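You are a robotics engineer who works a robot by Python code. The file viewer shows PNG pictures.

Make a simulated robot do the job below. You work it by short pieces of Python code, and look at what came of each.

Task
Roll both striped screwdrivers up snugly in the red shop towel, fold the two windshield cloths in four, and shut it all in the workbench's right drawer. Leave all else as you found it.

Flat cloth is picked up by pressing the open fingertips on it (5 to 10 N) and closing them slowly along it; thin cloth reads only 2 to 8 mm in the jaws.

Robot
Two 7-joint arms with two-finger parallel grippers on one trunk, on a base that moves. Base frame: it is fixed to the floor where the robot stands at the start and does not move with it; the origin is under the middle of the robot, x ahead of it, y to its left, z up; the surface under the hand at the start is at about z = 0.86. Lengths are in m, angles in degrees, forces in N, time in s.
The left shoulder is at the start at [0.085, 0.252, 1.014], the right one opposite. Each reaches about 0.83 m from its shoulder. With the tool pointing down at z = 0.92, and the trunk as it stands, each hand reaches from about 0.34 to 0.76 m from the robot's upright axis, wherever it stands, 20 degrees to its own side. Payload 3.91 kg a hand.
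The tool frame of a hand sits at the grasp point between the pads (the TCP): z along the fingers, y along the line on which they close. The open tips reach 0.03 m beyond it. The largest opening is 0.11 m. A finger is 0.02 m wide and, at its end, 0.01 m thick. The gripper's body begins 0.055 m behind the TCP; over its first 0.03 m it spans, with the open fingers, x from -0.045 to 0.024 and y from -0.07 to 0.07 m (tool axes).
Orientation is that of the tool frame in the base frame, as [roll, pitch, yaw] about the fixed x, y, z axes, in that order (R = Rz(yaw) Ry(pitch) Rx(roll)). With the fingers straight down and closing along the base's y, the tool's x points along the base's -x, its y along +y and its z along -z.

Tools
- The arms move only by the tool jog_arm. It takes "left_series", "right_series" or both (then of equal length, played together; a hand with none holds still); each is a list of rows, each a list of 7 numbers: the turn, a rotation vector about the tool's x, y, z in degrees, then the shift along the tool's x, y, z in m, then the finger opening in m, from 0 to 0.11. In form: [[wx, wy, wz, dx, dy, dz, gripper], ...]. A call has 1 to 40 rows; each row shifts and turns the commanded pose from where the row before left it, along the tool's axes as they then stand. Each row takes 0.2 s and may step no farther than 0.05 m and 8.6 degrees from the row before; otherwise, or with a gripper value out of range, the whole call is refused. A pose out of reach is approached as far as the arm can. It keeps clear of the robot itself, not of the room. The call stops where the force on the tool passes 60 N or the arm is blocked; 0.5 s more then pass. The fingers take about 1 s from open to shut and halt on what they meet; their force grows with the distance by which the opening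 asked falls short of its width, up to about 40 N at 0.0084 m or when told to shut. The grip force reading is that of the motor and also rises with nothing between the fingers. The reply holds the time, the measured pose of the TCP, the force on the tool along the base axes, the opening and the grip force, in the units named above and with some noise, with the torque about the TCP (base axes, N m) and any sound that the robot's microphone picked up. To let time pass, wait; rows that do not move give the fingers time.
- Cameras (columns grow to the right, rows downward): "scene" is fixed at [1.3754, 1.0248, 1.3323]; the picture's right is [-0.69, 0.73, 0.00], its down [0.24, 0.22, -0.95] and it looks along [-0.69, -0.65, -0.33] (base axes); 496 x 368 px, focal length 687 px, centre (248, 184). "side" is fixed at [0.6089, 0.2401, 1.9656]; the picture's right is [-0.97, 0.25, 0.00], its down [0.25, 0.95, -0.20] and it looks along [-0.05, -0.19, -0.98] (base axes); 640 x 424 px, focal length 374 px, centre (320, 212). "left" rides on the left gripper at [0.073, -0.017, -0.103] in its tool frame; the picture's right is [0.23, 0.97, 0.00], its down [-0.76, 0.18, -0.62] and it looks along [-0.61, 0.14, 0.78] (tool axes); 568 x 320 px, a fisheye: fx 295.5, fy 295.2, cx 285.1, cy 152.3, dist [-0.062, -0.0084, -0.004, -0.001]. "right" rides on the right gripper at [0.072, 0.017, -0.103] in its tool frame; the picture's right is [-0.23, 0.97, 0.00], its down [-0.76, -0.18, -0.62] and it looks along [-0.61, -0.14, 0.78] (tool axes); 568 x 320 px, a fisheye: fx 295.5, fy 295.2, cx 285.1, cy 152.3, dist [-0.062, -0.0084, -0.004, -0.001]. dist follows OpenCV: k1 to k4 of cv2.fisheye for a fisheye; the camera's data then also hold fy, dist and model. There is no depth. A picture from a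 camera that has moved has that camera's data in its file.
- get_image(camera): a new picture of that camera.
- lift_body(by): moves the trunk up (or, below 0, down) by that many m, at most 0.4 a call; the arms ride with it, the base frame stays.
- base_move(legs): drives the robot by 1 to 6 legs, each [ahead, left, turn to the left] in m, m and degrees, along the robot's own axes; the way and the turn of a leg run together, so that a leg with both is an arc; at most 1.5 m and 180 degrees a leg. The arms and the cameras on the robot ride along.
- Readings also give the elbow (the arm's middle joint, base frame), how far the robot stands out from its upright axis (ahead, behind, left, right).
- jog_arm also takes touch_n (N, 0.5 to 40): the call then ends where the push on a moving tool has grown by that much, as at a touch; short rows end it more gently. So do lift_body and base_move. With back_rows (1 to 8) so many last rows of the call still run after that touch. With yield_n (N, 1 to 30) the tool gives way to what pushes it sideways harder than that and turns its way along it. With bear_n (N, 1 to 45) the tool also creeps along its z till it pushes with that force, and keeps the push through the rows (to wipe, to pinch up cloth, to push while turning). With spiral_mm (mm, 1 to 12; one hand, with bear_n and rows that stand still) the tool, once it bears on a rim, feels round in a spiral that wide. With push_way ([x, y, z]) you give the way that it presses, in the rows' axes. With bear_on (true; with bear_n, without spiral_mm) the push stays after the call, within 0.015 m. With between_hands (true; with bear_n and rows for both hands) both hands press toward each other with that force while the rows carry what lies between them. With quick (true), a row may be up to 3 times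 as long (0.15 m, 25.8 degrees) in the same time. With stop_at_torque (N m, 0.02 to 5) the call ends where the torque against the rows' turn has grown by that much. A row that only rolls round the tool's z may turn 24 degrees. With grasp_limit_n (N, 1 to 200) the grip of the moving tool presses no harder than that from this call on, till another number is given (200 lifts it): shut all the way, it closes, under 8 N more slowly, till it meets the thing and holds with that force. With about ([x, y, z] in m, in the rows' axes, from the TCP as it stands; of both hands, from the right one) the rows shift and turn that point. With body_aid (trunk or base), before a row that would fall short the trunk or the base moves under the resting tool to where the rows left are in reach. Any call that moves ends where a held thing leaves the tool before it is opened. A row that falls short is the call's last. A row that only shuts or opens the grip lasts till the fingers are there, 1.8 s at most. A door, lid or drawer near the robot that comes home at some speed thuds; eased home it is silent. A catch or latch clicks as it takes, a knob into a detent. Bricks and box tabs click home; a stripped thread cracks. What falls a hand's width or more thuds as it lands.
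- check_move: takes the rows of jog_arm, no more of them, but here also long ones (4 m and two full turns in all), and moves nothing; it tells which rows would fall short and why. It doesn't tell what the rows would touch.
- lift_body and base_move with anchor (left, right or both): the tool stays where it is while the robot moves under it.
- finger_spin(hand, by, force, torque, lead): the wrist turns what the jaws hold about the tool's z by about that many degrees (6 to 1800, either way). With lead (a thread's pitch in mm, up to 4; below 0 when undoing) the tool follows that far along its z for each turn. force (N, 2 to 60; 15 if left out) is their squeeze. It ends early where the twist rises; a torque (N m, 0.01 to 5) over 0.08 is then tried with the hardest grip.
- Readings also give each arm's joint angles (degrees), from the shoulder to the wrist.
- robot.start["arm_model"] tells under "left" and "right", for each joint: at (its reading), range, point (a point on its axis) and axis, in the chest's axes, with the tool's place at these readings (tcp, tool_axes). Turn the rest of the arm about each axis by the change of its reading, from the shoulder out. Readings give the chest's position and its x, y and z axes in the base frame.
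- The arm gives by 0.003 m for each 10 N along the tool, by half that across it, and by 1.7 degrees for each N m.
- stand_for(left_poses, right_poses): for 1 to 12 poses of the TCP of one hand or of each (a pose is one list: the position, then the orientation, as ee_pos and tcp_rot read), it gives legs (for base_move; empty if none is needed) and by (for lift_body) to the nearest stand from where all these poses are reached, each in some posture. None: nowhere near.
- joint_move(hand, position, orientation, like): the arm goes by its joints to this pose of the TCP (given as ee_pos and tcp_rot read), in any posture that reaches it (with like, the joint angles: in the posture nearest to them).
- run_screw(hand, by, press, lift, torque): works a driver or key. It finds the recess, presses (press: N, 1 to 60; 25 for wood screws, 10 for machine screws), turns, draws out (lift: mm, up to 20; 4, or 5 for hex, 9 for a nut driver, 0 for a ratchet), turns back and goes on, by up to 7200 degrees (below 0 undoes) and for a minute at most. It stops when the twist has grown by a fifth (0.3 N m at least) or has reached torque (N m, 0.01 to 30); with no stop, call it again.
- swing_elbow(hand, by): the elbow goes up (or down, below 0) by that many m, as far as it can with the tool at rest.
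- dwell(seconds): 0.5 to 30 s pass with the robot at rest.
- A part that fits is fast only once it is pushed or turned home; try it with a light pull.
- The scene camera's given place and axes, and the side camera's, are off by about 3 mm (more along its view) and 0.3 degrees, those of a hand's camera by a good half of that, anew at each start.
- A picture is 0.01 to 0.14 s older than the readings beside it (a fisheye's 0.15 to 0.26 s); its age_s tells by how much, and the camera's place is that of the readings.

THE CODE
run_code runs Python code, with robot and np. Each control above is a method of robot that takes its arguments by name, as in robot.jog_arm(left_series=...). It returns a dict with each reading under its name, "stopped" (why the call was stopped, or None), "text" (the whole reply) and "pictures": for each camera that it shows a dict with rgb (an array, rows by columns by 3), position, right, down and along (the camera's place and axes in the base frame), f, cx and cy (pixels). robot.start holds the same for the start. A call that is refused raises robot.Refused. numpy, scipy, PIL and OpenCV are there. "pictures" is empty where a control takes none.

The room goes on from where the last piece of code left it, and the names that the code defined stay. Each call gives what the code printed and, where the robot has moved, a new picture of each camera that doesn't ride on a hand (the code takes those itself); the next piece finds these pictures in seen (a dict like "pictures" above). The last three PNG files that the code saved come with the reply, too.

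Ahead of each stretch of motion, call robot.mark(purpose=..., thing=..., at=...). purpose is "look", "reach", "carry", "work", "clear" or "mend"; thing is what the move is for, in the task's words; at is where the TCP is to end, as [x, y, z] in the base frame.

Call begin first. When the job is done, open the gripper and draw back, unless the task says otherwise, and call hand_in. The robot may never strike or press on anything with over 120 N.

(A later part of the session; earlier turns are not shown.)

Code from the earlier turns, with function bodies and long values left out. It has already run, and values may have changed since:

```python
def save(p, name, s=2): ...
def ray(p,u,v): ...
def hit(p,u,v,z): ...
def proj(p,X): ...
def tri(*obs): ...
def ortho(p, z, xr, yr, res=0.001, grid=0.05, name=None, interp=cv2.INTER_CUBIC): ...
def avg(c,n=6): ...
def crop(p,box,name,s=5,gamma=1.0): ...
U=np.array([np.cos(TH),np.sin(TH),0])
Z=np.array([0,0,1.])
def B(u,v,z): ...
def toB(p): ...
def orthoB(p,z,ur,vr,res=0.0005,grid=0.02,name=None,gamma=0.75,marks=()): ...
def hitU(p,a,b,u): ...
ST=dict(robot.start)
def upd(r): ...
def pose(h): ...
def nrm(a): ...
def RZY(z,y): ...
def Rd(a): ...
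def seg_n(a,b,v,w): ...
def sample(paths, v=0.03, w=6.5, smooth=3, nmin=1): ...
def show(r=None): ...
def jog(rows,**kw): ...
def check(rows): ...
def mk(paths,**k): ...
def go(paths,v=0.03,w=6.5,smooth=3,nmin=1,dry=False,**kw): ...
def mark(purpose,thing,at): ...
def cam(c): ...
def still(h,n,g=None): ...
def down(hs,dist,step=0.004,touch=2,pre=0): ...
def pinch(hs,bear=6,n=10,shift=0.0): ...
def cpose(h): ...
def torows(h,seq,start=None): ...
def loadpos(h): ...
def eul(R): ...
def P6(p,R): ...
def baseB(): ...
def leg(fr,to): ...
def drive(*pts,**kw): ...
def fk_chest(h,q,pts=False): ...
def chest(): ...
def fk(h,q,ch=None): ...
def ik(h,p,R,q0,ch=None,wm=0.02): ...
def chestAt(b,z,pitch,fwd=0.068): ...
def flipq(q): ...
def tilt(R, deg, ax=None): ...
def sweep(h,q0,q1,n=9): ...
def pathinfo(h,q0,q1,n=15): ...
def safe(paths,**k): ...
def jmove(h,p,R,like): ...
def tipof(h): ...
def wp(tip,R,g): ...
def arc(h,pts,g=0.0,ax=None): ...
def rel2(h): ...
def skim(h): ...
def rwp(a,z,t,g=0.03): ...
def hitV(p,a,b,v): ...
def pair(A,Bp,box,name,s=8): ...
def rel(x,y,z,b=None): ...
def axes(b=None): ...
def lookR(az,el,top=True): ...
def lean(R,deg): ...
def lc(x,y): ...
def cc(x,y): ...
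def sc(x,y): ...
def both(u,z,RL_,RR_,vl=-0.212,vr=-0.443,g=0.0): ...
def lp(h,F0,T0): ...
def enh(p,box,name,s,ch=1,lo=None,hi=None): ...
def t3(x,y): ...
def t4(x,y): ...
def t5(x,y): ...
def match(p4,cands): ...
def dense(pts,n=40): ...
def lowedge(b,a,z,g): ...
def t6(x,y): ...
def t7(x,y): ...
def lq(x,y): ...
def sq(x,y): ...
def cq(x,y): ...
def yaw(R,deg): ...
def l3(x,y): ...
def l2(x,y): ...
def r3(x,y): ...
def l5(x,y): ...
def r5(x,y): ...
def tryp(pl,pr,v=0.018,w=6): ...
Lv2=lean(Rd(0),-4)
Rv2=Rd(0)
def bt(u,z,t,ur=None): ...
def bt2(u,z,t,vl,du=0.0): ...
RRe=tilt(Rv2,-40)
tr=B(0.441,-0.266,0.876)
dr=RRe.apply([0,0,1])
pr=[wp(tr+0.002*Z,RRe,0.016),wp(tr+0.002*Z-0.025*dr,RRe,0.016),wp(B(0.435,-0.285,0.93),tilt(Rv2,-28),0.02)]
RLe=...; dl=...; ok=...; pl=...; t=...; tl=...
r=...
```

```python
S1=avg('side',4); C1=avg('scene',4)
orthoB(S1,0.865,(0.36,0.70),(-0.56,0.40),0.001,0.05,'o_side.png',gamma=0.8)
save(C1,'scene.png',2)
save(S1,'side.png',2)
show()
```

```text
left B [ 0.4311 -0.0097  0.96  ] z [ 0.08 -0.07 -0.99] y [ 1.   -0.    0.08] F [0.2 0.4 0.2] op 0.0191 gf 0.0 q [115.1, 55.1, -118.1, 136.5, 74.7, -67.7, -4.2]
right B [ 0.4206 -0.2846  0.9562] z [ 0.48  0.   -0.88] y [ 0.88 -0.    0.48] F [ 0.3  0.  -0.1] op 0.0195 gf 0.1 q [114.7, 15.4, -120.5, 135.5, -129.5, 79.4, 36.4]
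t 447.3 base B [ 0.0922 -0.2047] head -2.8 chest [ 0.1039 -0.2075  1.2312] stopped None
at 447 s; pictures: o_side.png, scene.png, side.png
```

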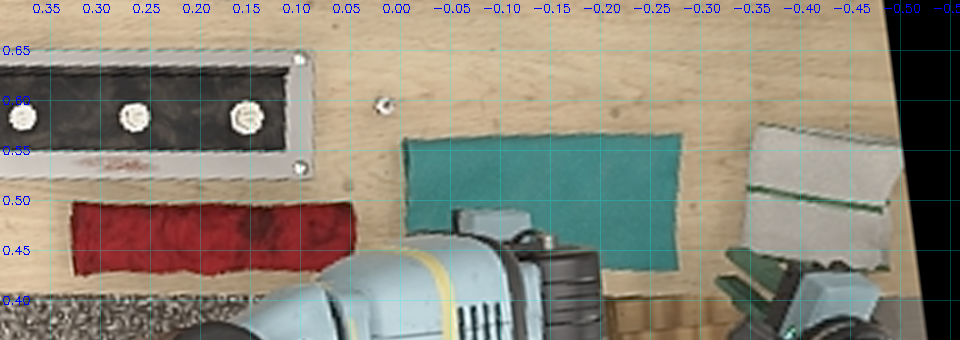

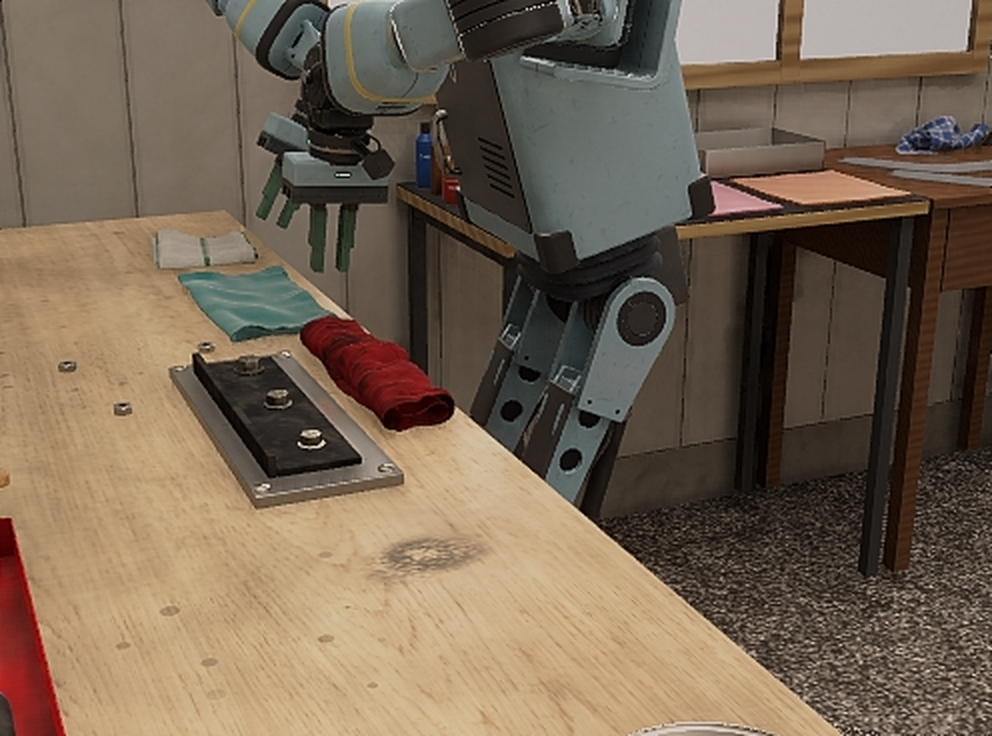

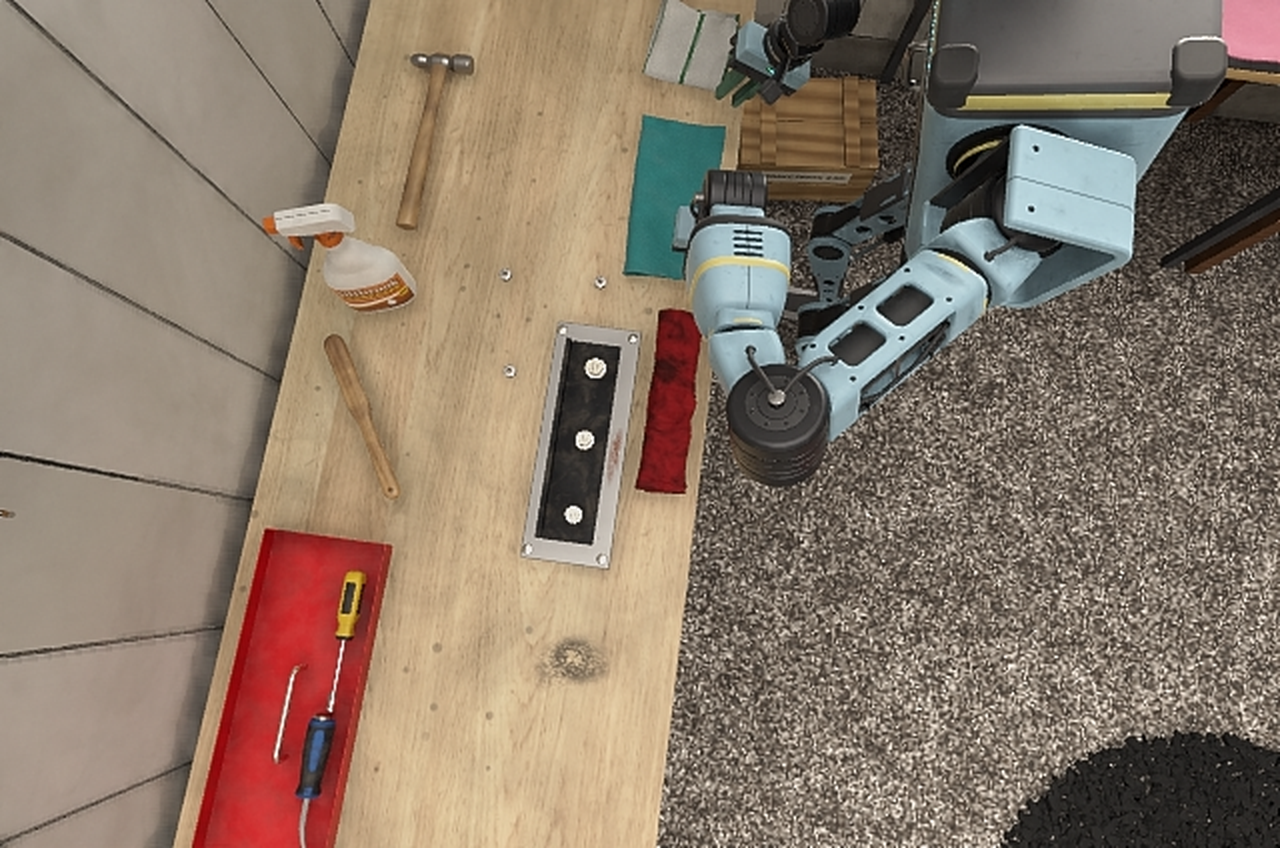

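```python
L1=avg('left',4); R1=avg('right',4)
save(L1,'L.png',2); save(R1,'R.png',2)
crop(C1,(60,100,240,220),'c.png',6,0.8)
```

```text
at 447 s; pictures: L.png, R.png, c.png
```

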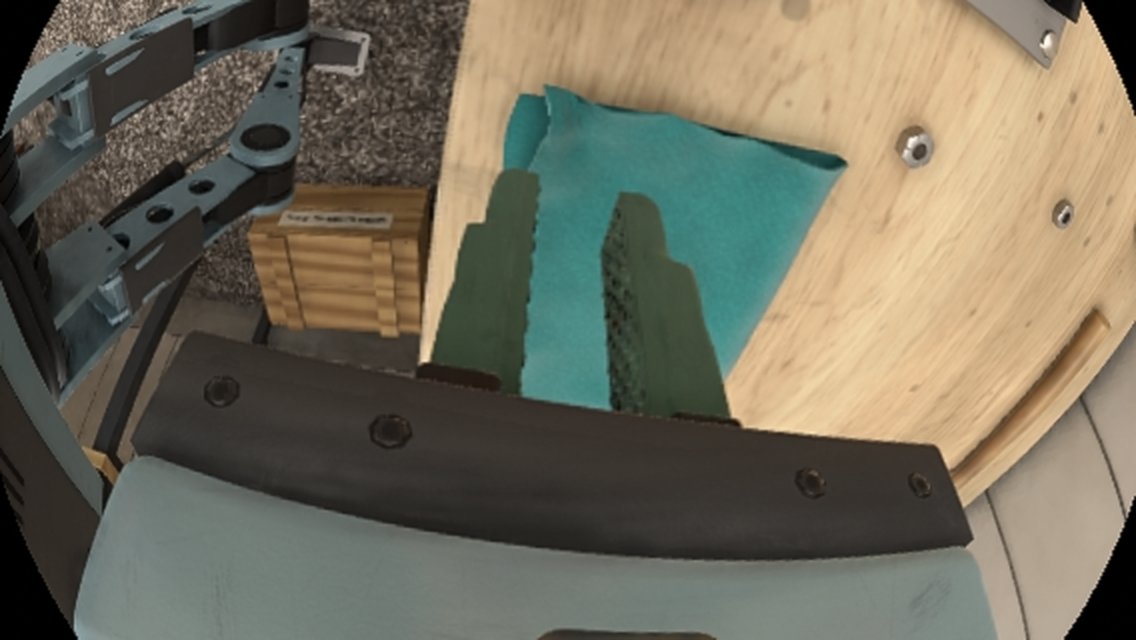

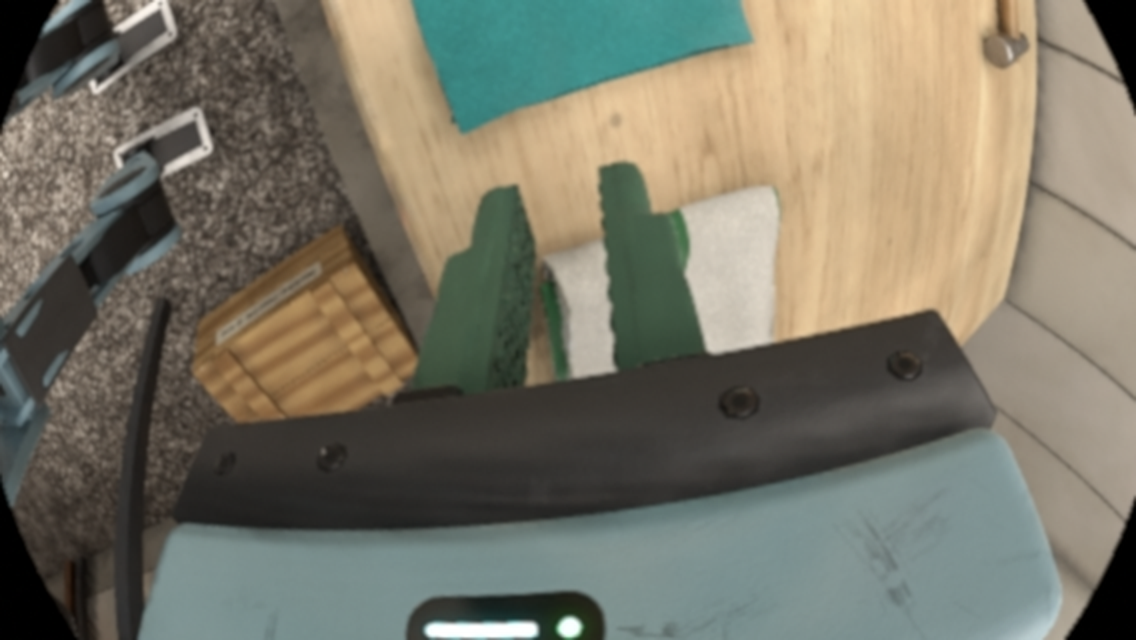

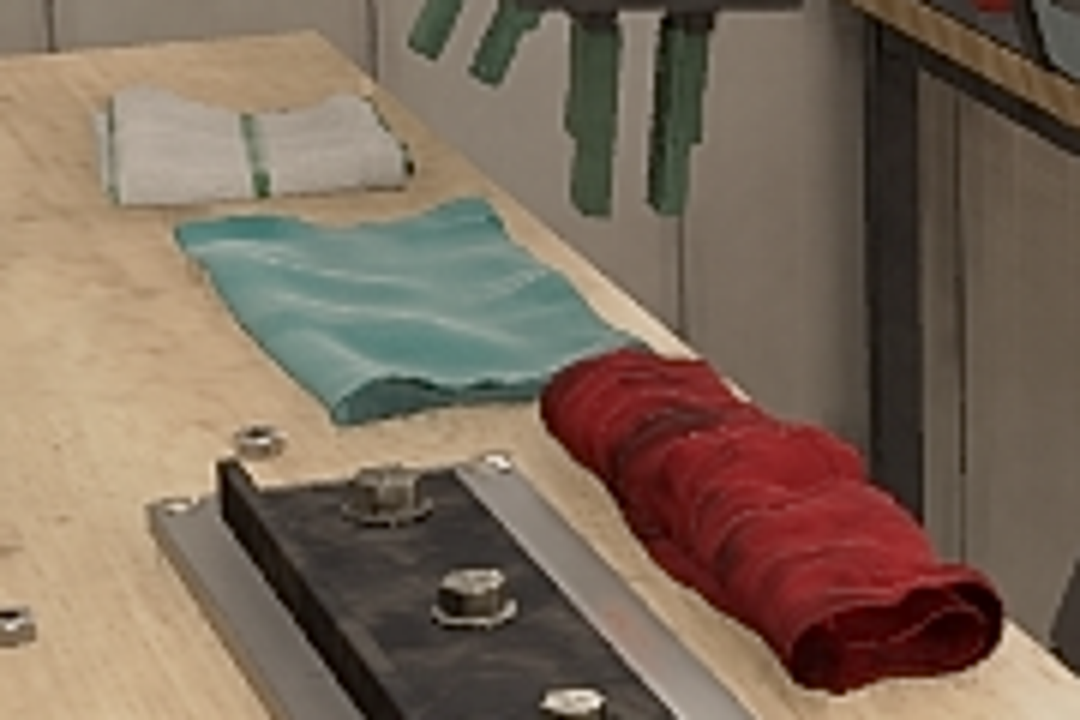

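```python
orthoB(R1,0.864,(0.38,0.62),(-0.38,-0.18),0.0004,0.02,'oR.png',gamma=0.9)
orthoB(L1,0.864,(0.38,0.62),(-0.16,0.08),0.0004,0.02,'oL.png',gamma=0.9)
print(ST.keys())
```

```text
dict_keys(['stopped', 'text', 'time_s', 'left_ee_pos', 'left_tcp_rot', 'left_wrist_force', 'left_torque', 'left_opening', 'left_grasp_force', 'left_joint angles', 'left_elbow', 'right_ee_pos', 'right_tcp_rot', 'right_wrist_force', 'right_torque', 'right_opening', 'right_grasp_force', 'right_joint angles', 'right_elbow', 'trunk travel left (down, up)', 'robot x, y, heading', 'stands out', 'chest position', 'chest axes', 'pictures', 'arm_model', "right joints allow a turn about the tool's z of", 'stopped in row 12 (right hand)', 'left_mean force', 'right_mean force', "left joints allow a turn about the tool's z of", 'left hand out of reach, approached as far as the arm can', 'stopped in row 8 (left hand)', 'stopped in row 3 (left hand)', 'cut short', 'stopped in row 7 (right hand)', 'stopped in row 3 (right hand)', 'stopped in row 5 (right hand)', 'stopped in row 12 (left hand)'])
at 447 s; pictures: oR.png, oL.png
```

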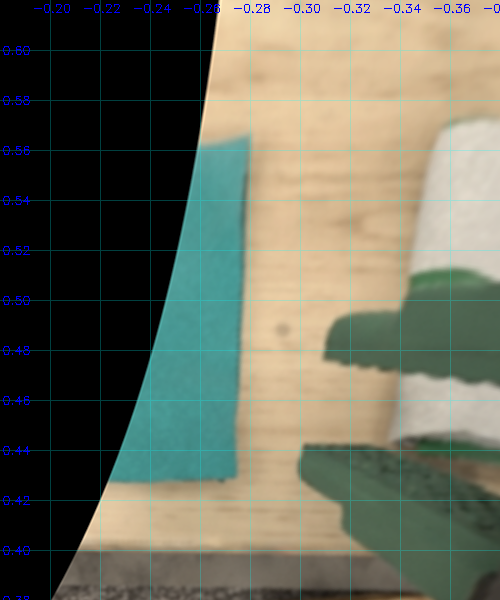

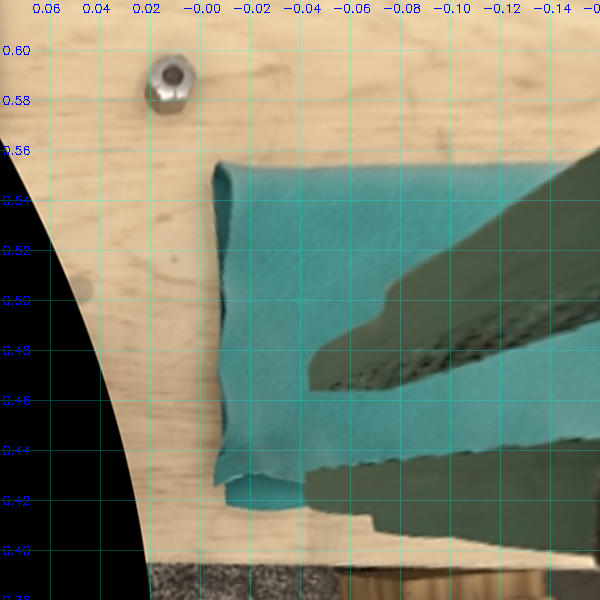

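```python
pr,Rr=pose('right'); pl,Rl=pose('left')
Rp=lean(Rd(89),2.4)
tgt=B(0.487,-0.2585,0.908)
mark('reach','teal windshield cloth',tgt)
r=safe({'left':[(B(0.475,-0.20,0.95),lean(Rd(72),2),0.045),(tgt+Z*0.012,Rp,0.05),(tgt,Rp,0.05)],
        'right':[(B(0.40,-0.47,0.975),tilt(Rd(0),-28),0.02),(B(0.39,-0.51,0.98),tilt(Rd(0),-28),0.02),(B(0.39,-0.51,0.98),tilt(Rd(0),-28),0.02)]},v=[0.03,0.025,0.012])
L1=avg('left',4); save(L1,'L.png',2)
orthoB(L1,0.862,(0.40,0.60),(-0.36,-0.16),0.0004,0.02,'oL.png',gamma=0.9)
```

```text
NOT RUN: right hand would fall short: row 6, 7, 8, 9, 10, 11, 12, 13, 14, 15 (row 6: joint 4 at its end (1 is at the shoulder); short by 0.01 m and 0.0 degrees; the last pose is in reach with the trunk moved by -0.3 m; with body_aid the robot looks for a place from which the rows are in reach)
at 447 s; pictures: scene, side, L.png, oL.png
```

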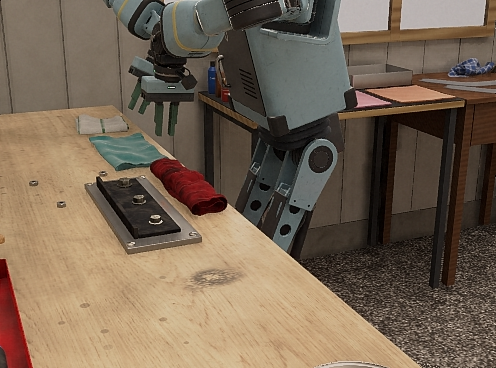

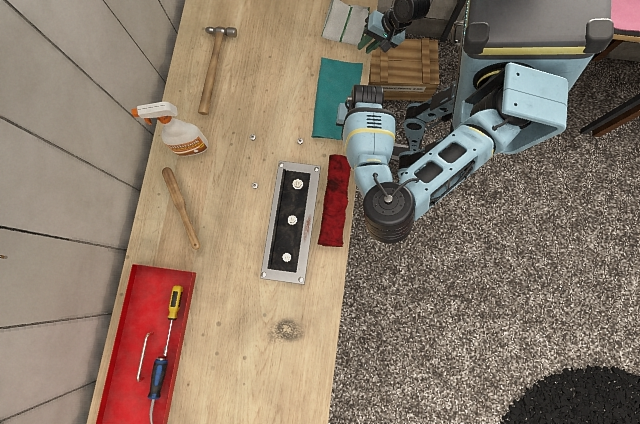

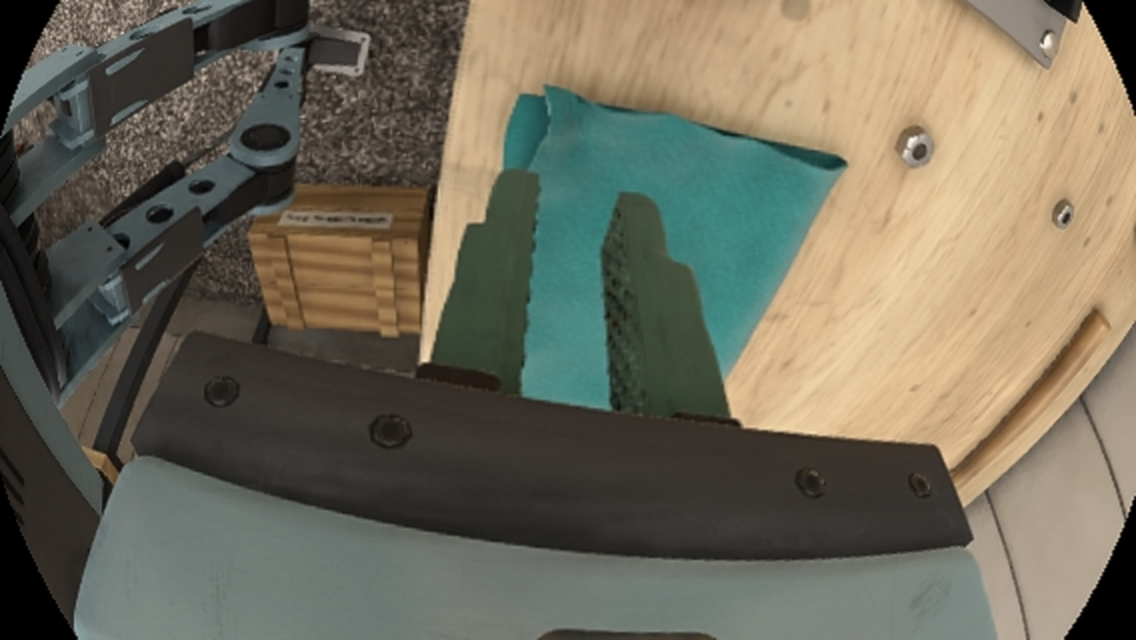

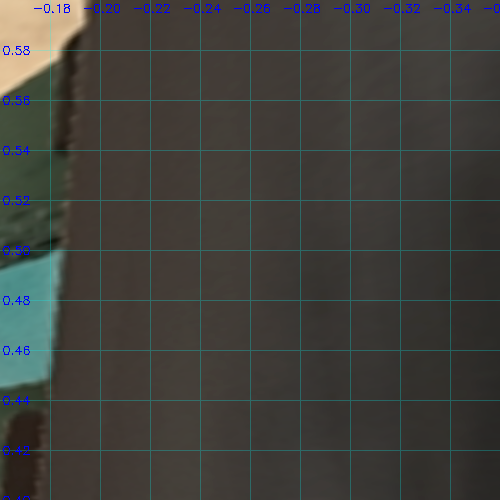

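```python
Rk=tilt(Rd(0),-8)
r=safe({'left':[(B(0.475,-0.20,0.95),lean(Rd(72),2),0.045),(tgt+Z*0.012,Rp,0.05),(tgt,Rp,0.05)],
        'right':[(B(0.47,-0.47,0.97),tilt(Rd(0),-12),0.02),(B(0.48,-0.51,0.97),Rk,0.02),(B(0.48,-0.51,0.97),Rk,0.02)]},v=[0.03,0.025,0.012])
if r:
    L1=avg('left',4); save(L1,'L.png',2)
    orthoB(L1,0.862,(0.40,0.60),(-0.36,-0.16),0.0004,0.02,'oL.png',gamma=0.9)
```

```text
left B [ 0.4875 -0.2578  0.9072] z [ 0.    0.04 -1.  ] y [0.02 1.   0.04] F [0.1 0.5 0.3] op 0.0512 gf 0.1 q [100.5, 5.0, -106.9, 92.6, 84.1, -75.5, 91.0]
right B [ 0.4809 -0.5102  0.9708] z [ 0.13 -0.   -0.99] y [0.99 0.   0.13] F [ 0.3  0.1 -0.2] op 0.0195 gf 0.1 q [123.7, 58.9, -125.1, 123.9, -100.2, 65.5, -27.5]
t 451.3 base B [ 0.0922 -0.2047] head -2.8 chest [ 0.1038 -0.2074  1.2314] stopped None
at 451 s; pictures: scene, side, L.png, oL.png
```

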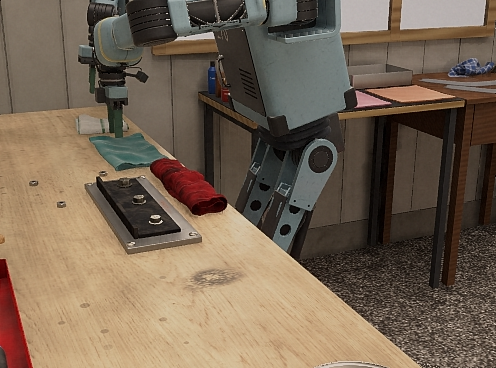

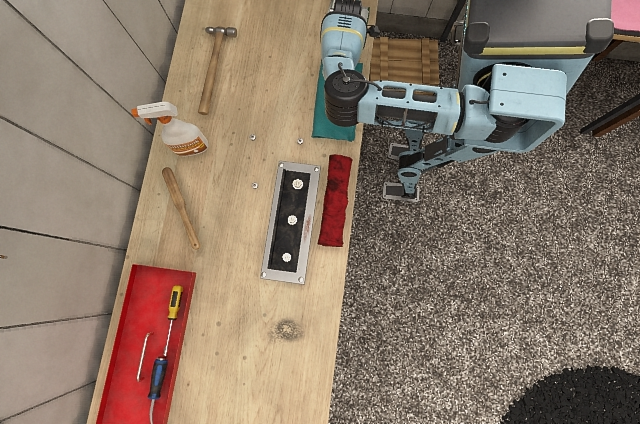

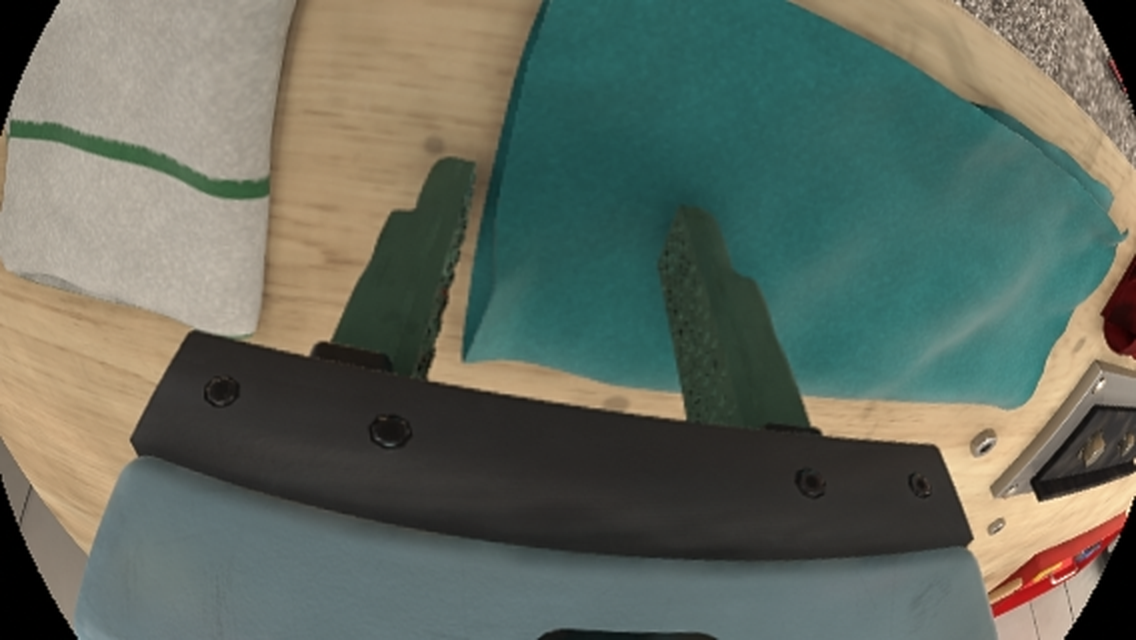

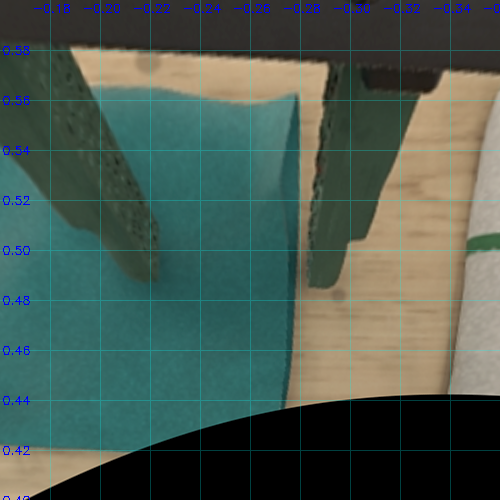

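```python
F0=np.array(ST['left_wrist_force'],float); T0=np.array(ST['left_torque'],float)
mark('reach','teal windshield cloth',B(0.4875,-0.258,0.891))
r=down(['left'],0.024,step=0.003,touch=2)
print(lp('left',F0,T0))
r=jog({'left':still('left',4)},bear_n=8); show(r)
print(lp('left',F0,T0))
L1=avg('left',4); save(L1,'L.png',2)
```

```text
left B [ 0.4875 -0.2581  0.8917] z [ 0.    0.04 -1.  ] y [0.02 1.   0.04] F [0.2 0.3 0.6] op 0.0512 gf 0.0 q [98.8, 4.7, -107.7, 91.4, 82.7, -74.6, 90.7]
right B [ 0.4808 -0.51    0.9707] z [ 0.13 -0.   -0.99] y [0.99 0.   0.13] F [ 0.3  0.2 -0.1] op 0.0195 gf 0.1 q [123.7, 58.9, -125.1, 124.0, -100.2, 65.5, -27.5]
t 453.2 base B [ 0.0922 -0.2047] head -2.8 chest [ 0.1037 -0.2074  1.2314] stopped stopped in row 7 (left hand): the force on the tool changed by as much as was asked; the commanded pose now lies on the row's line, as far along as the tool got
{'F': array([-0.08, -0.17, -0.31]), 'T': array([-0.014,  0.017,  0.001]), 'y': np.float64(0.0637), 'x': np.float64(0.0631)}
left B [ 0.4878 -0.2579  0.8915] z [ 0.    0.04 -1.  ] y [0.02 1.   0.04] F [-0.8  0.2  8. ] op 0.0512 gf 0.0 q [98.6, 4.9, -107.5, 91.4, 82.6, -74.3, 90.4]
right B [ 0.4804 -0.51    0.9705] z [ 0.13 -0.   -0.99] y [0.99 0.   0.13] F [ 0.2  0.2 -0.3] op 0.0195 gf 0.1 q [123.7, 58.9, -125.1, 123.9, -100.2, 65.5, -27.5]
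t 454.3 base B [ 0.0922 -0.2047] head -2.8 chest [ 0.1033 -0.2074  1.2314] stopped None
{'F': array([ 0.95, -0.02, -7.71]), 'T': array([0.134, 0.083, 0.033]), 'y': np.float64(-0.0173), 'x': np.float64(0.0071)}
at 454 s; pictures: scene, side, L.png
```

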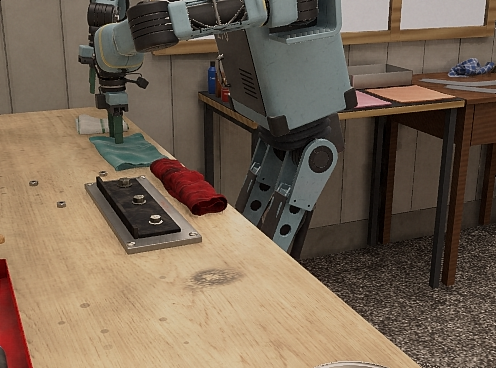

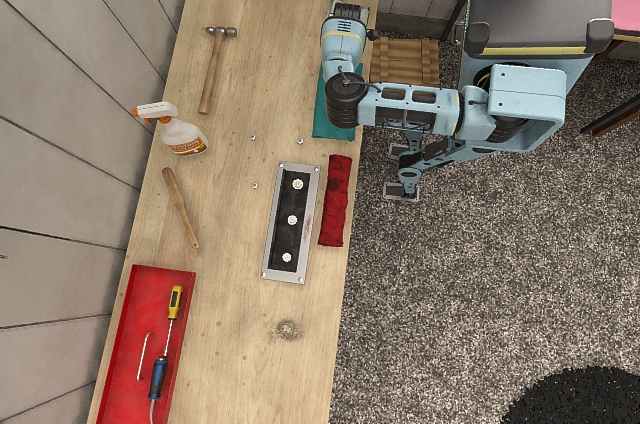

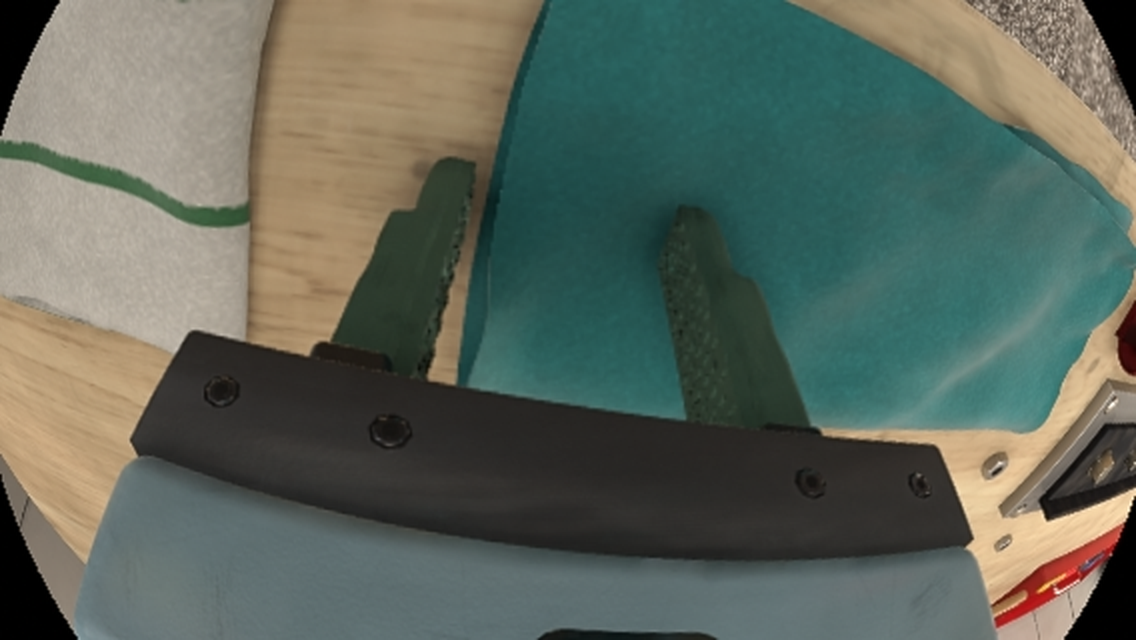

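```python
mark('work','teal windshield cloth',B(0.4875,-0.234,0.892))
gs=np.linspace(0.05,0.026,7)[1:]
rows=[[(-0.35 if i>=3 else 0.0),0,0,0,0.002,0,float(g)] for i,g in enumerate(gs)]
r=jog({'left':rows},bear_n=8); show(r)
print(lp('left',F0,T0))
L1=avg('left',4); save(L1,'L.png',2)
C1=avg('scene',3); crop(C1,(60,90,200,190),'c.png',7,0.8)
```

```text
left B [ 0.4881 -0.248   0.8915] z [ 0.    0.05 -1.  ] y [0.02 1.   0.05] F [-0.6 -3.8  8.2] op 0.0257 gf 0.6 q [98.9, 6.0, -107.9, 92.6, 82.5, -75.0, 90.5]
right B [ 0.4801 -0.5106  0.9709] z [ 0.13 -0.   -0.99] y [0.99 0.   0.13] F [ 0.3  0.1 -0.1] op 0.0195 gf 0.1 q [123.7, 58.9, -125.1, 124.0, -100.2, 65.5, -27.5]
t 455.9 base B [ 0.0922 -0.2048] head -2.8 chest [ 0.1033 -0.2079  1.2312] stopped None
{'F': array([ 0.65, -3.87, -8.12]), 'T': array([0.075, 0.022, 0.001]), 'y': np.float64(0.0051), 'x': np.float64(0.0004)}
at 456 s; pictures: scene, side, L.png, c.png
```

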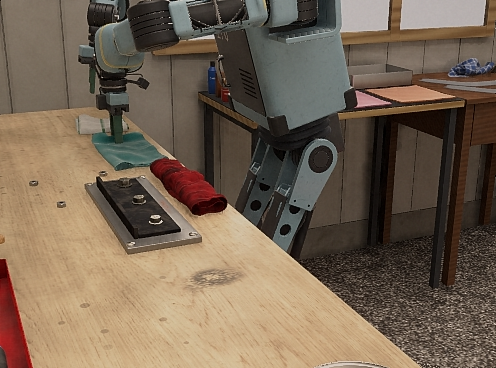

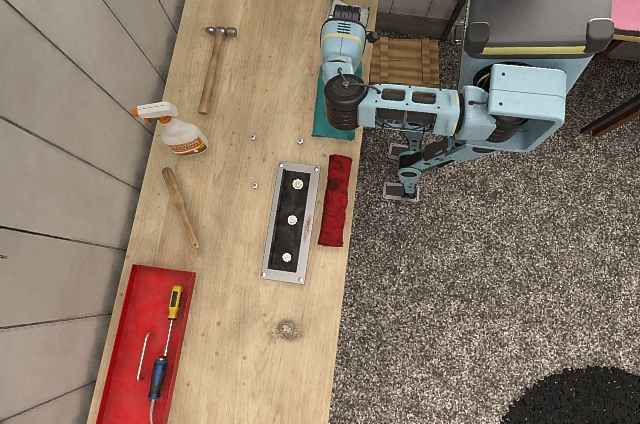

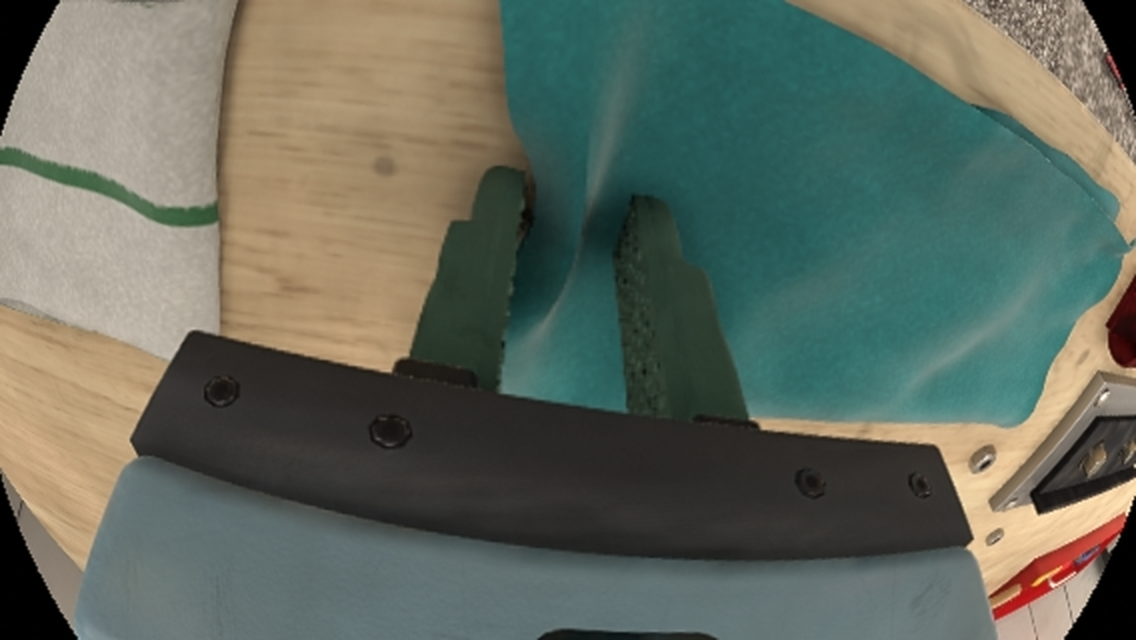

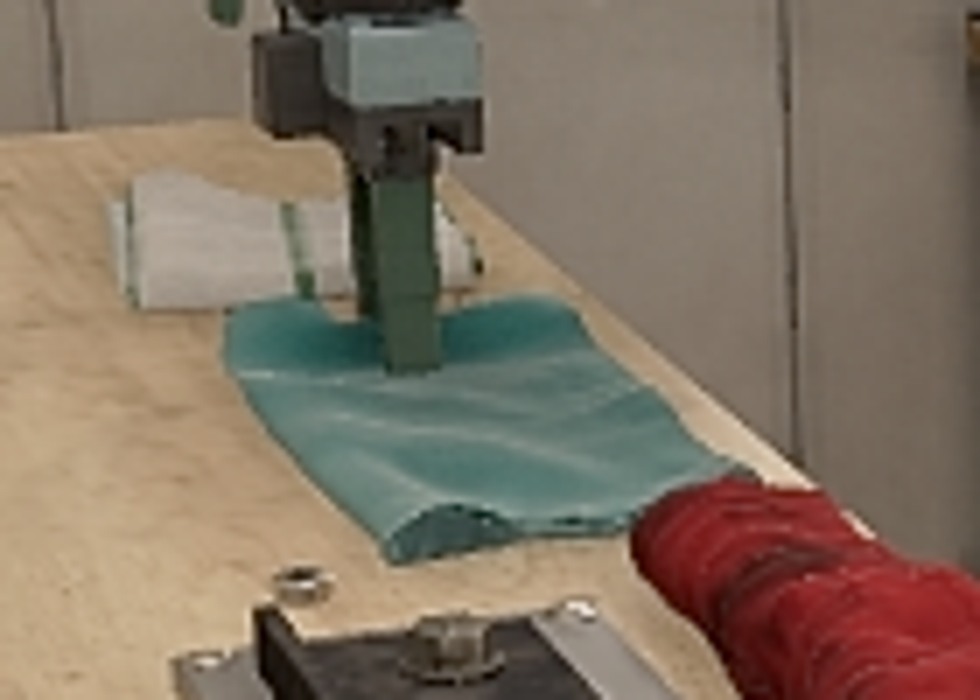

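```python
rows=[[-0.4,0,0,0,0.002,0,g] for g in (0.0215,0.017,0.0125,0.009)]+[[0,0,0,0,0.0015,0,0.0]]+still('left',3,0.0)
r=jog({'left':rows},bear_n=7); show(r)
print(lp('left',F0,T0))
L1=avg('left',4); save(L1,'L.png',2)
C1=avg('scene',3); crop(C1,(60,90,200,190),'c.png',7,0.8)
```

```text
left B [ 0.4884 -0.2373  0.892 ] z [ 0.    0.09 -1.  ] y [0.02 1.   0.09] F [-0.1 -1.3  7.1] op 0.0069 gf 20.7 q [99.3, 6.6, -108.3, 93.3, 82.6, -76.5, 90.6]
right B [ 0.4804 -0.5103  0.9708] z [ 0.13 -0.   -0.99] y [0.99 0.   0.13] F [ 0.3  0.1 -0.1] op 0.0195 gf 0.1 q [123.7, 58.9, -125.1, 123.9, -100.2, 65.5, -27.5]
t 457.7 base B [ 0.0922 -0.2047] head -2.8 chest [ 0.1036 -0.2076  1.2312] stopped None
{'F': array([ 0.19, -1.23, -6.93]), 'T': array([-0.033,  0.025,  0.002]), 'y': np.float64(0.01), 'x': np.float64(0.0028)}
at 458 s; pictures: scene, side, L.png, c.png
```

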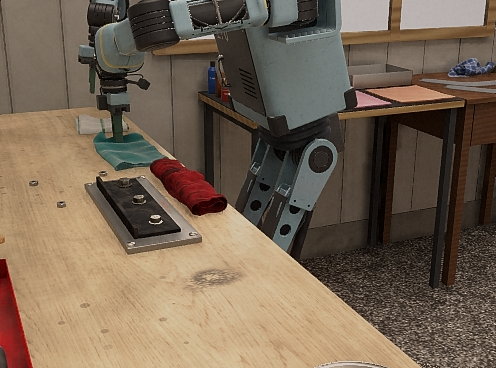

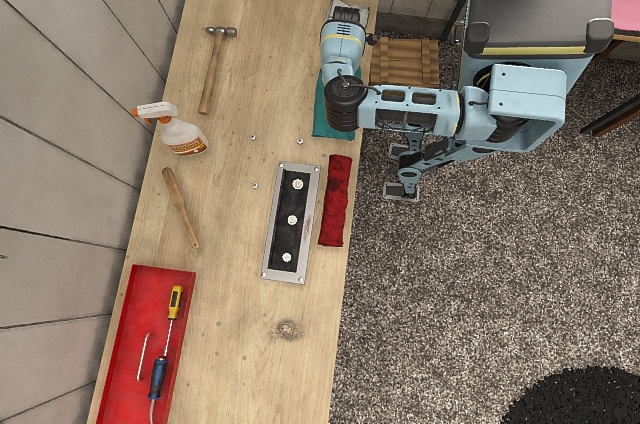

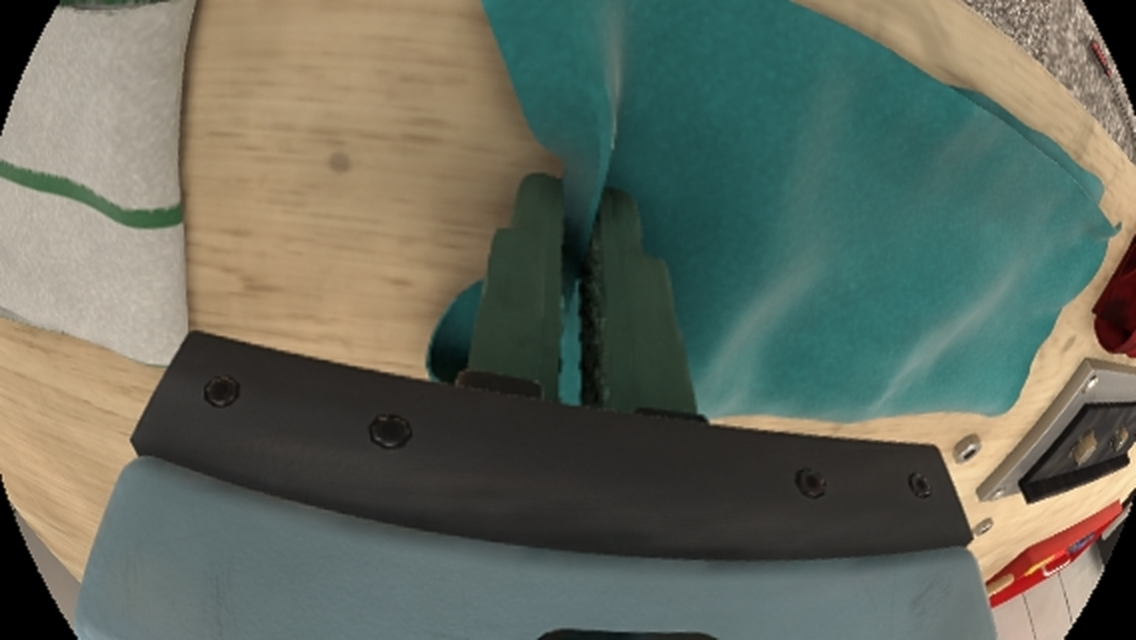

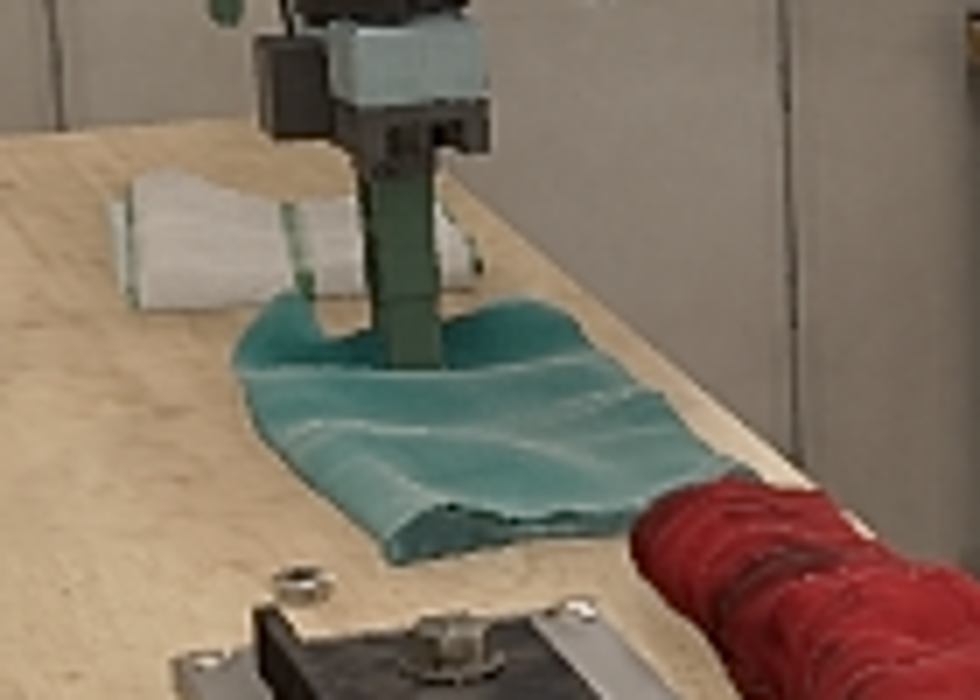

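```python
def W(v,h,l,u=0.488,a=89,g=0.0): return wp(B(u,v,0.8605+h),lean(Rd(a),l),g)
mark('work','teal windshield cloth',W(-0.054,0.012,-26)[0])
r=safe({'left':[W(-0.228,0.022,5),W(-0.208,0.048,1),W(-0.178,0.068,-5),W(-0.142,0.076,-12),W(-0.108,0.068,-19),W(-0.080,0.048,-24)]},v=0.011,w=3)
if r:
    L1=avg('left',4); save(L1,'L.png',2)
    C1=avg('scene',3); crop(C1,(60,90,220,210),'c.png',6,0.8)
    R1=avg('right',3); save(R1,'R.png',2)
```

```text
left B [ 0.487  -0.0666  0.9349] z [ 0.   -0.4  -0.91] y [ 0.02  0.91 -0.4 ] F [0.1 0.1 0.2] op 0.005 gf 40.2 q [96.8, 53.5, -102.2, 120.1, 84.7, -53.9, 66.7]
right B [ 0.4804 -0.5101  0.9708] z [ 0.13 -0.   -0.99] y [0.99 0.   0.13] F [0.2 0.2 0. ] op 0.0195 gf 0.2 q [123.6, 58.9, -125.2, 123.9, -100.2, 65.4, -27.5]
t 462.6 base B [ 0.0922 -0.2047] head -2.8 chest [ 0.1035 -0.2073  1.2317] stopped None
at 463 s; pictures: scene, side, L.png, c.png, R.png
```

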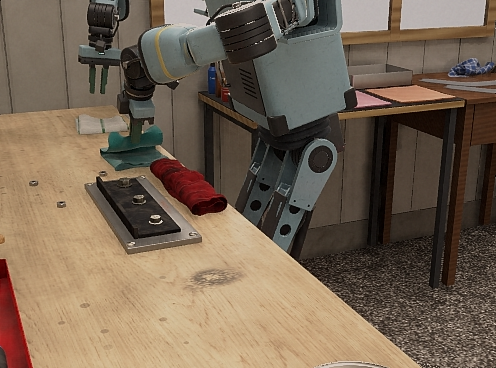

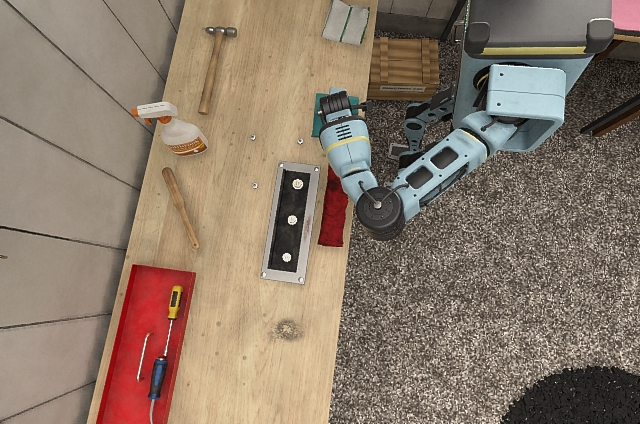

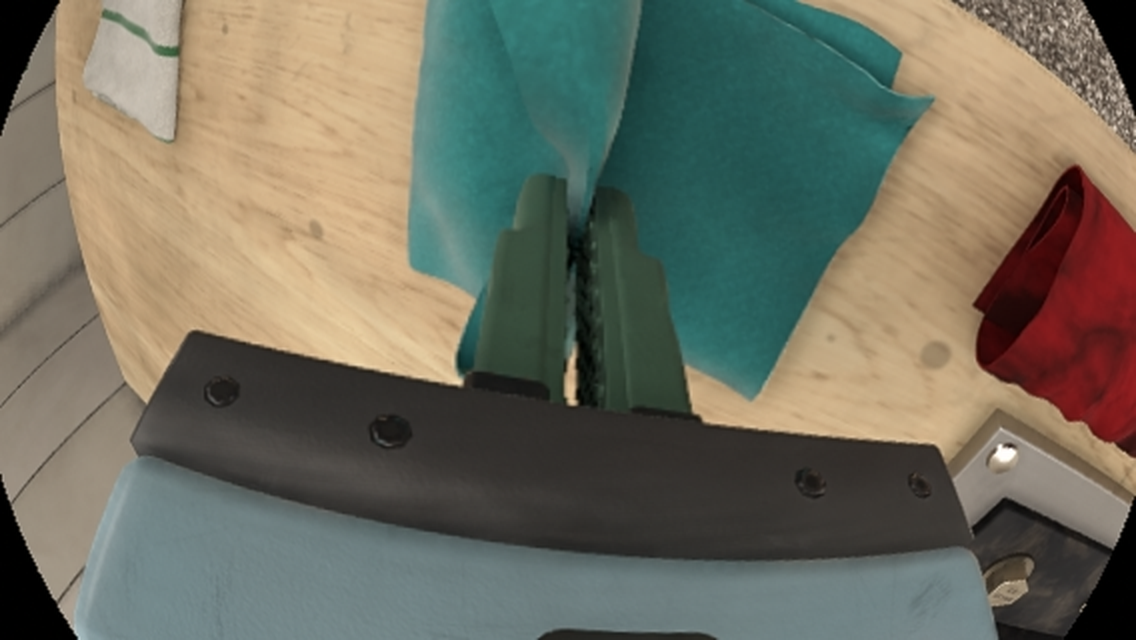

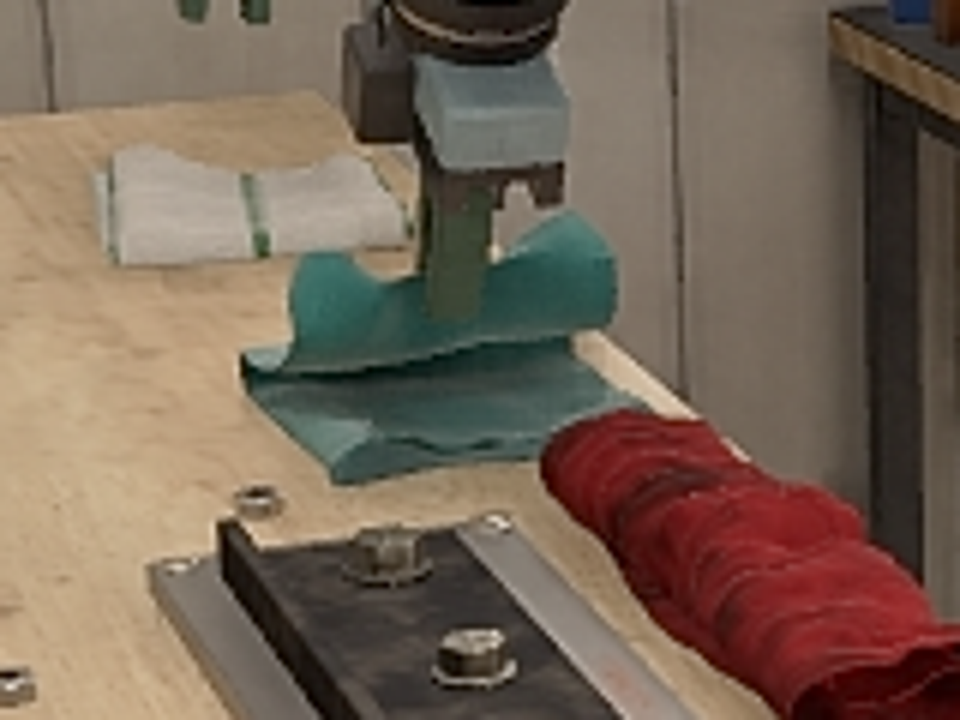

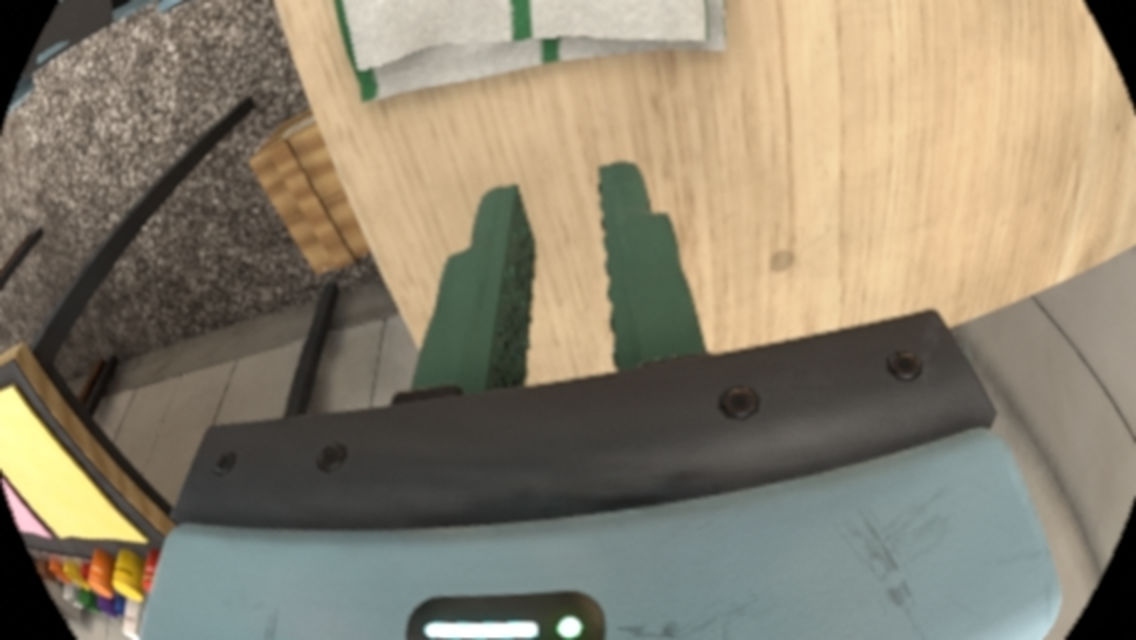

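```python
orthoB(L1,0.863,(0.39,0.60),(-0.20,0.06),0.0004,0.02,'oL.png',gamma=0.9)
S1=avg('side',4)
orthoB(S1,0.865,(0.38,0.62),(-0.26,0.10),0.0005,0.02,'o_side.png',gamma=0.8)
print(toB(tipof('left')))
```

```text
[ 0.4871 -0.0787  0.9075]
at 463 s; pictures: oL.png, o_side.png
```

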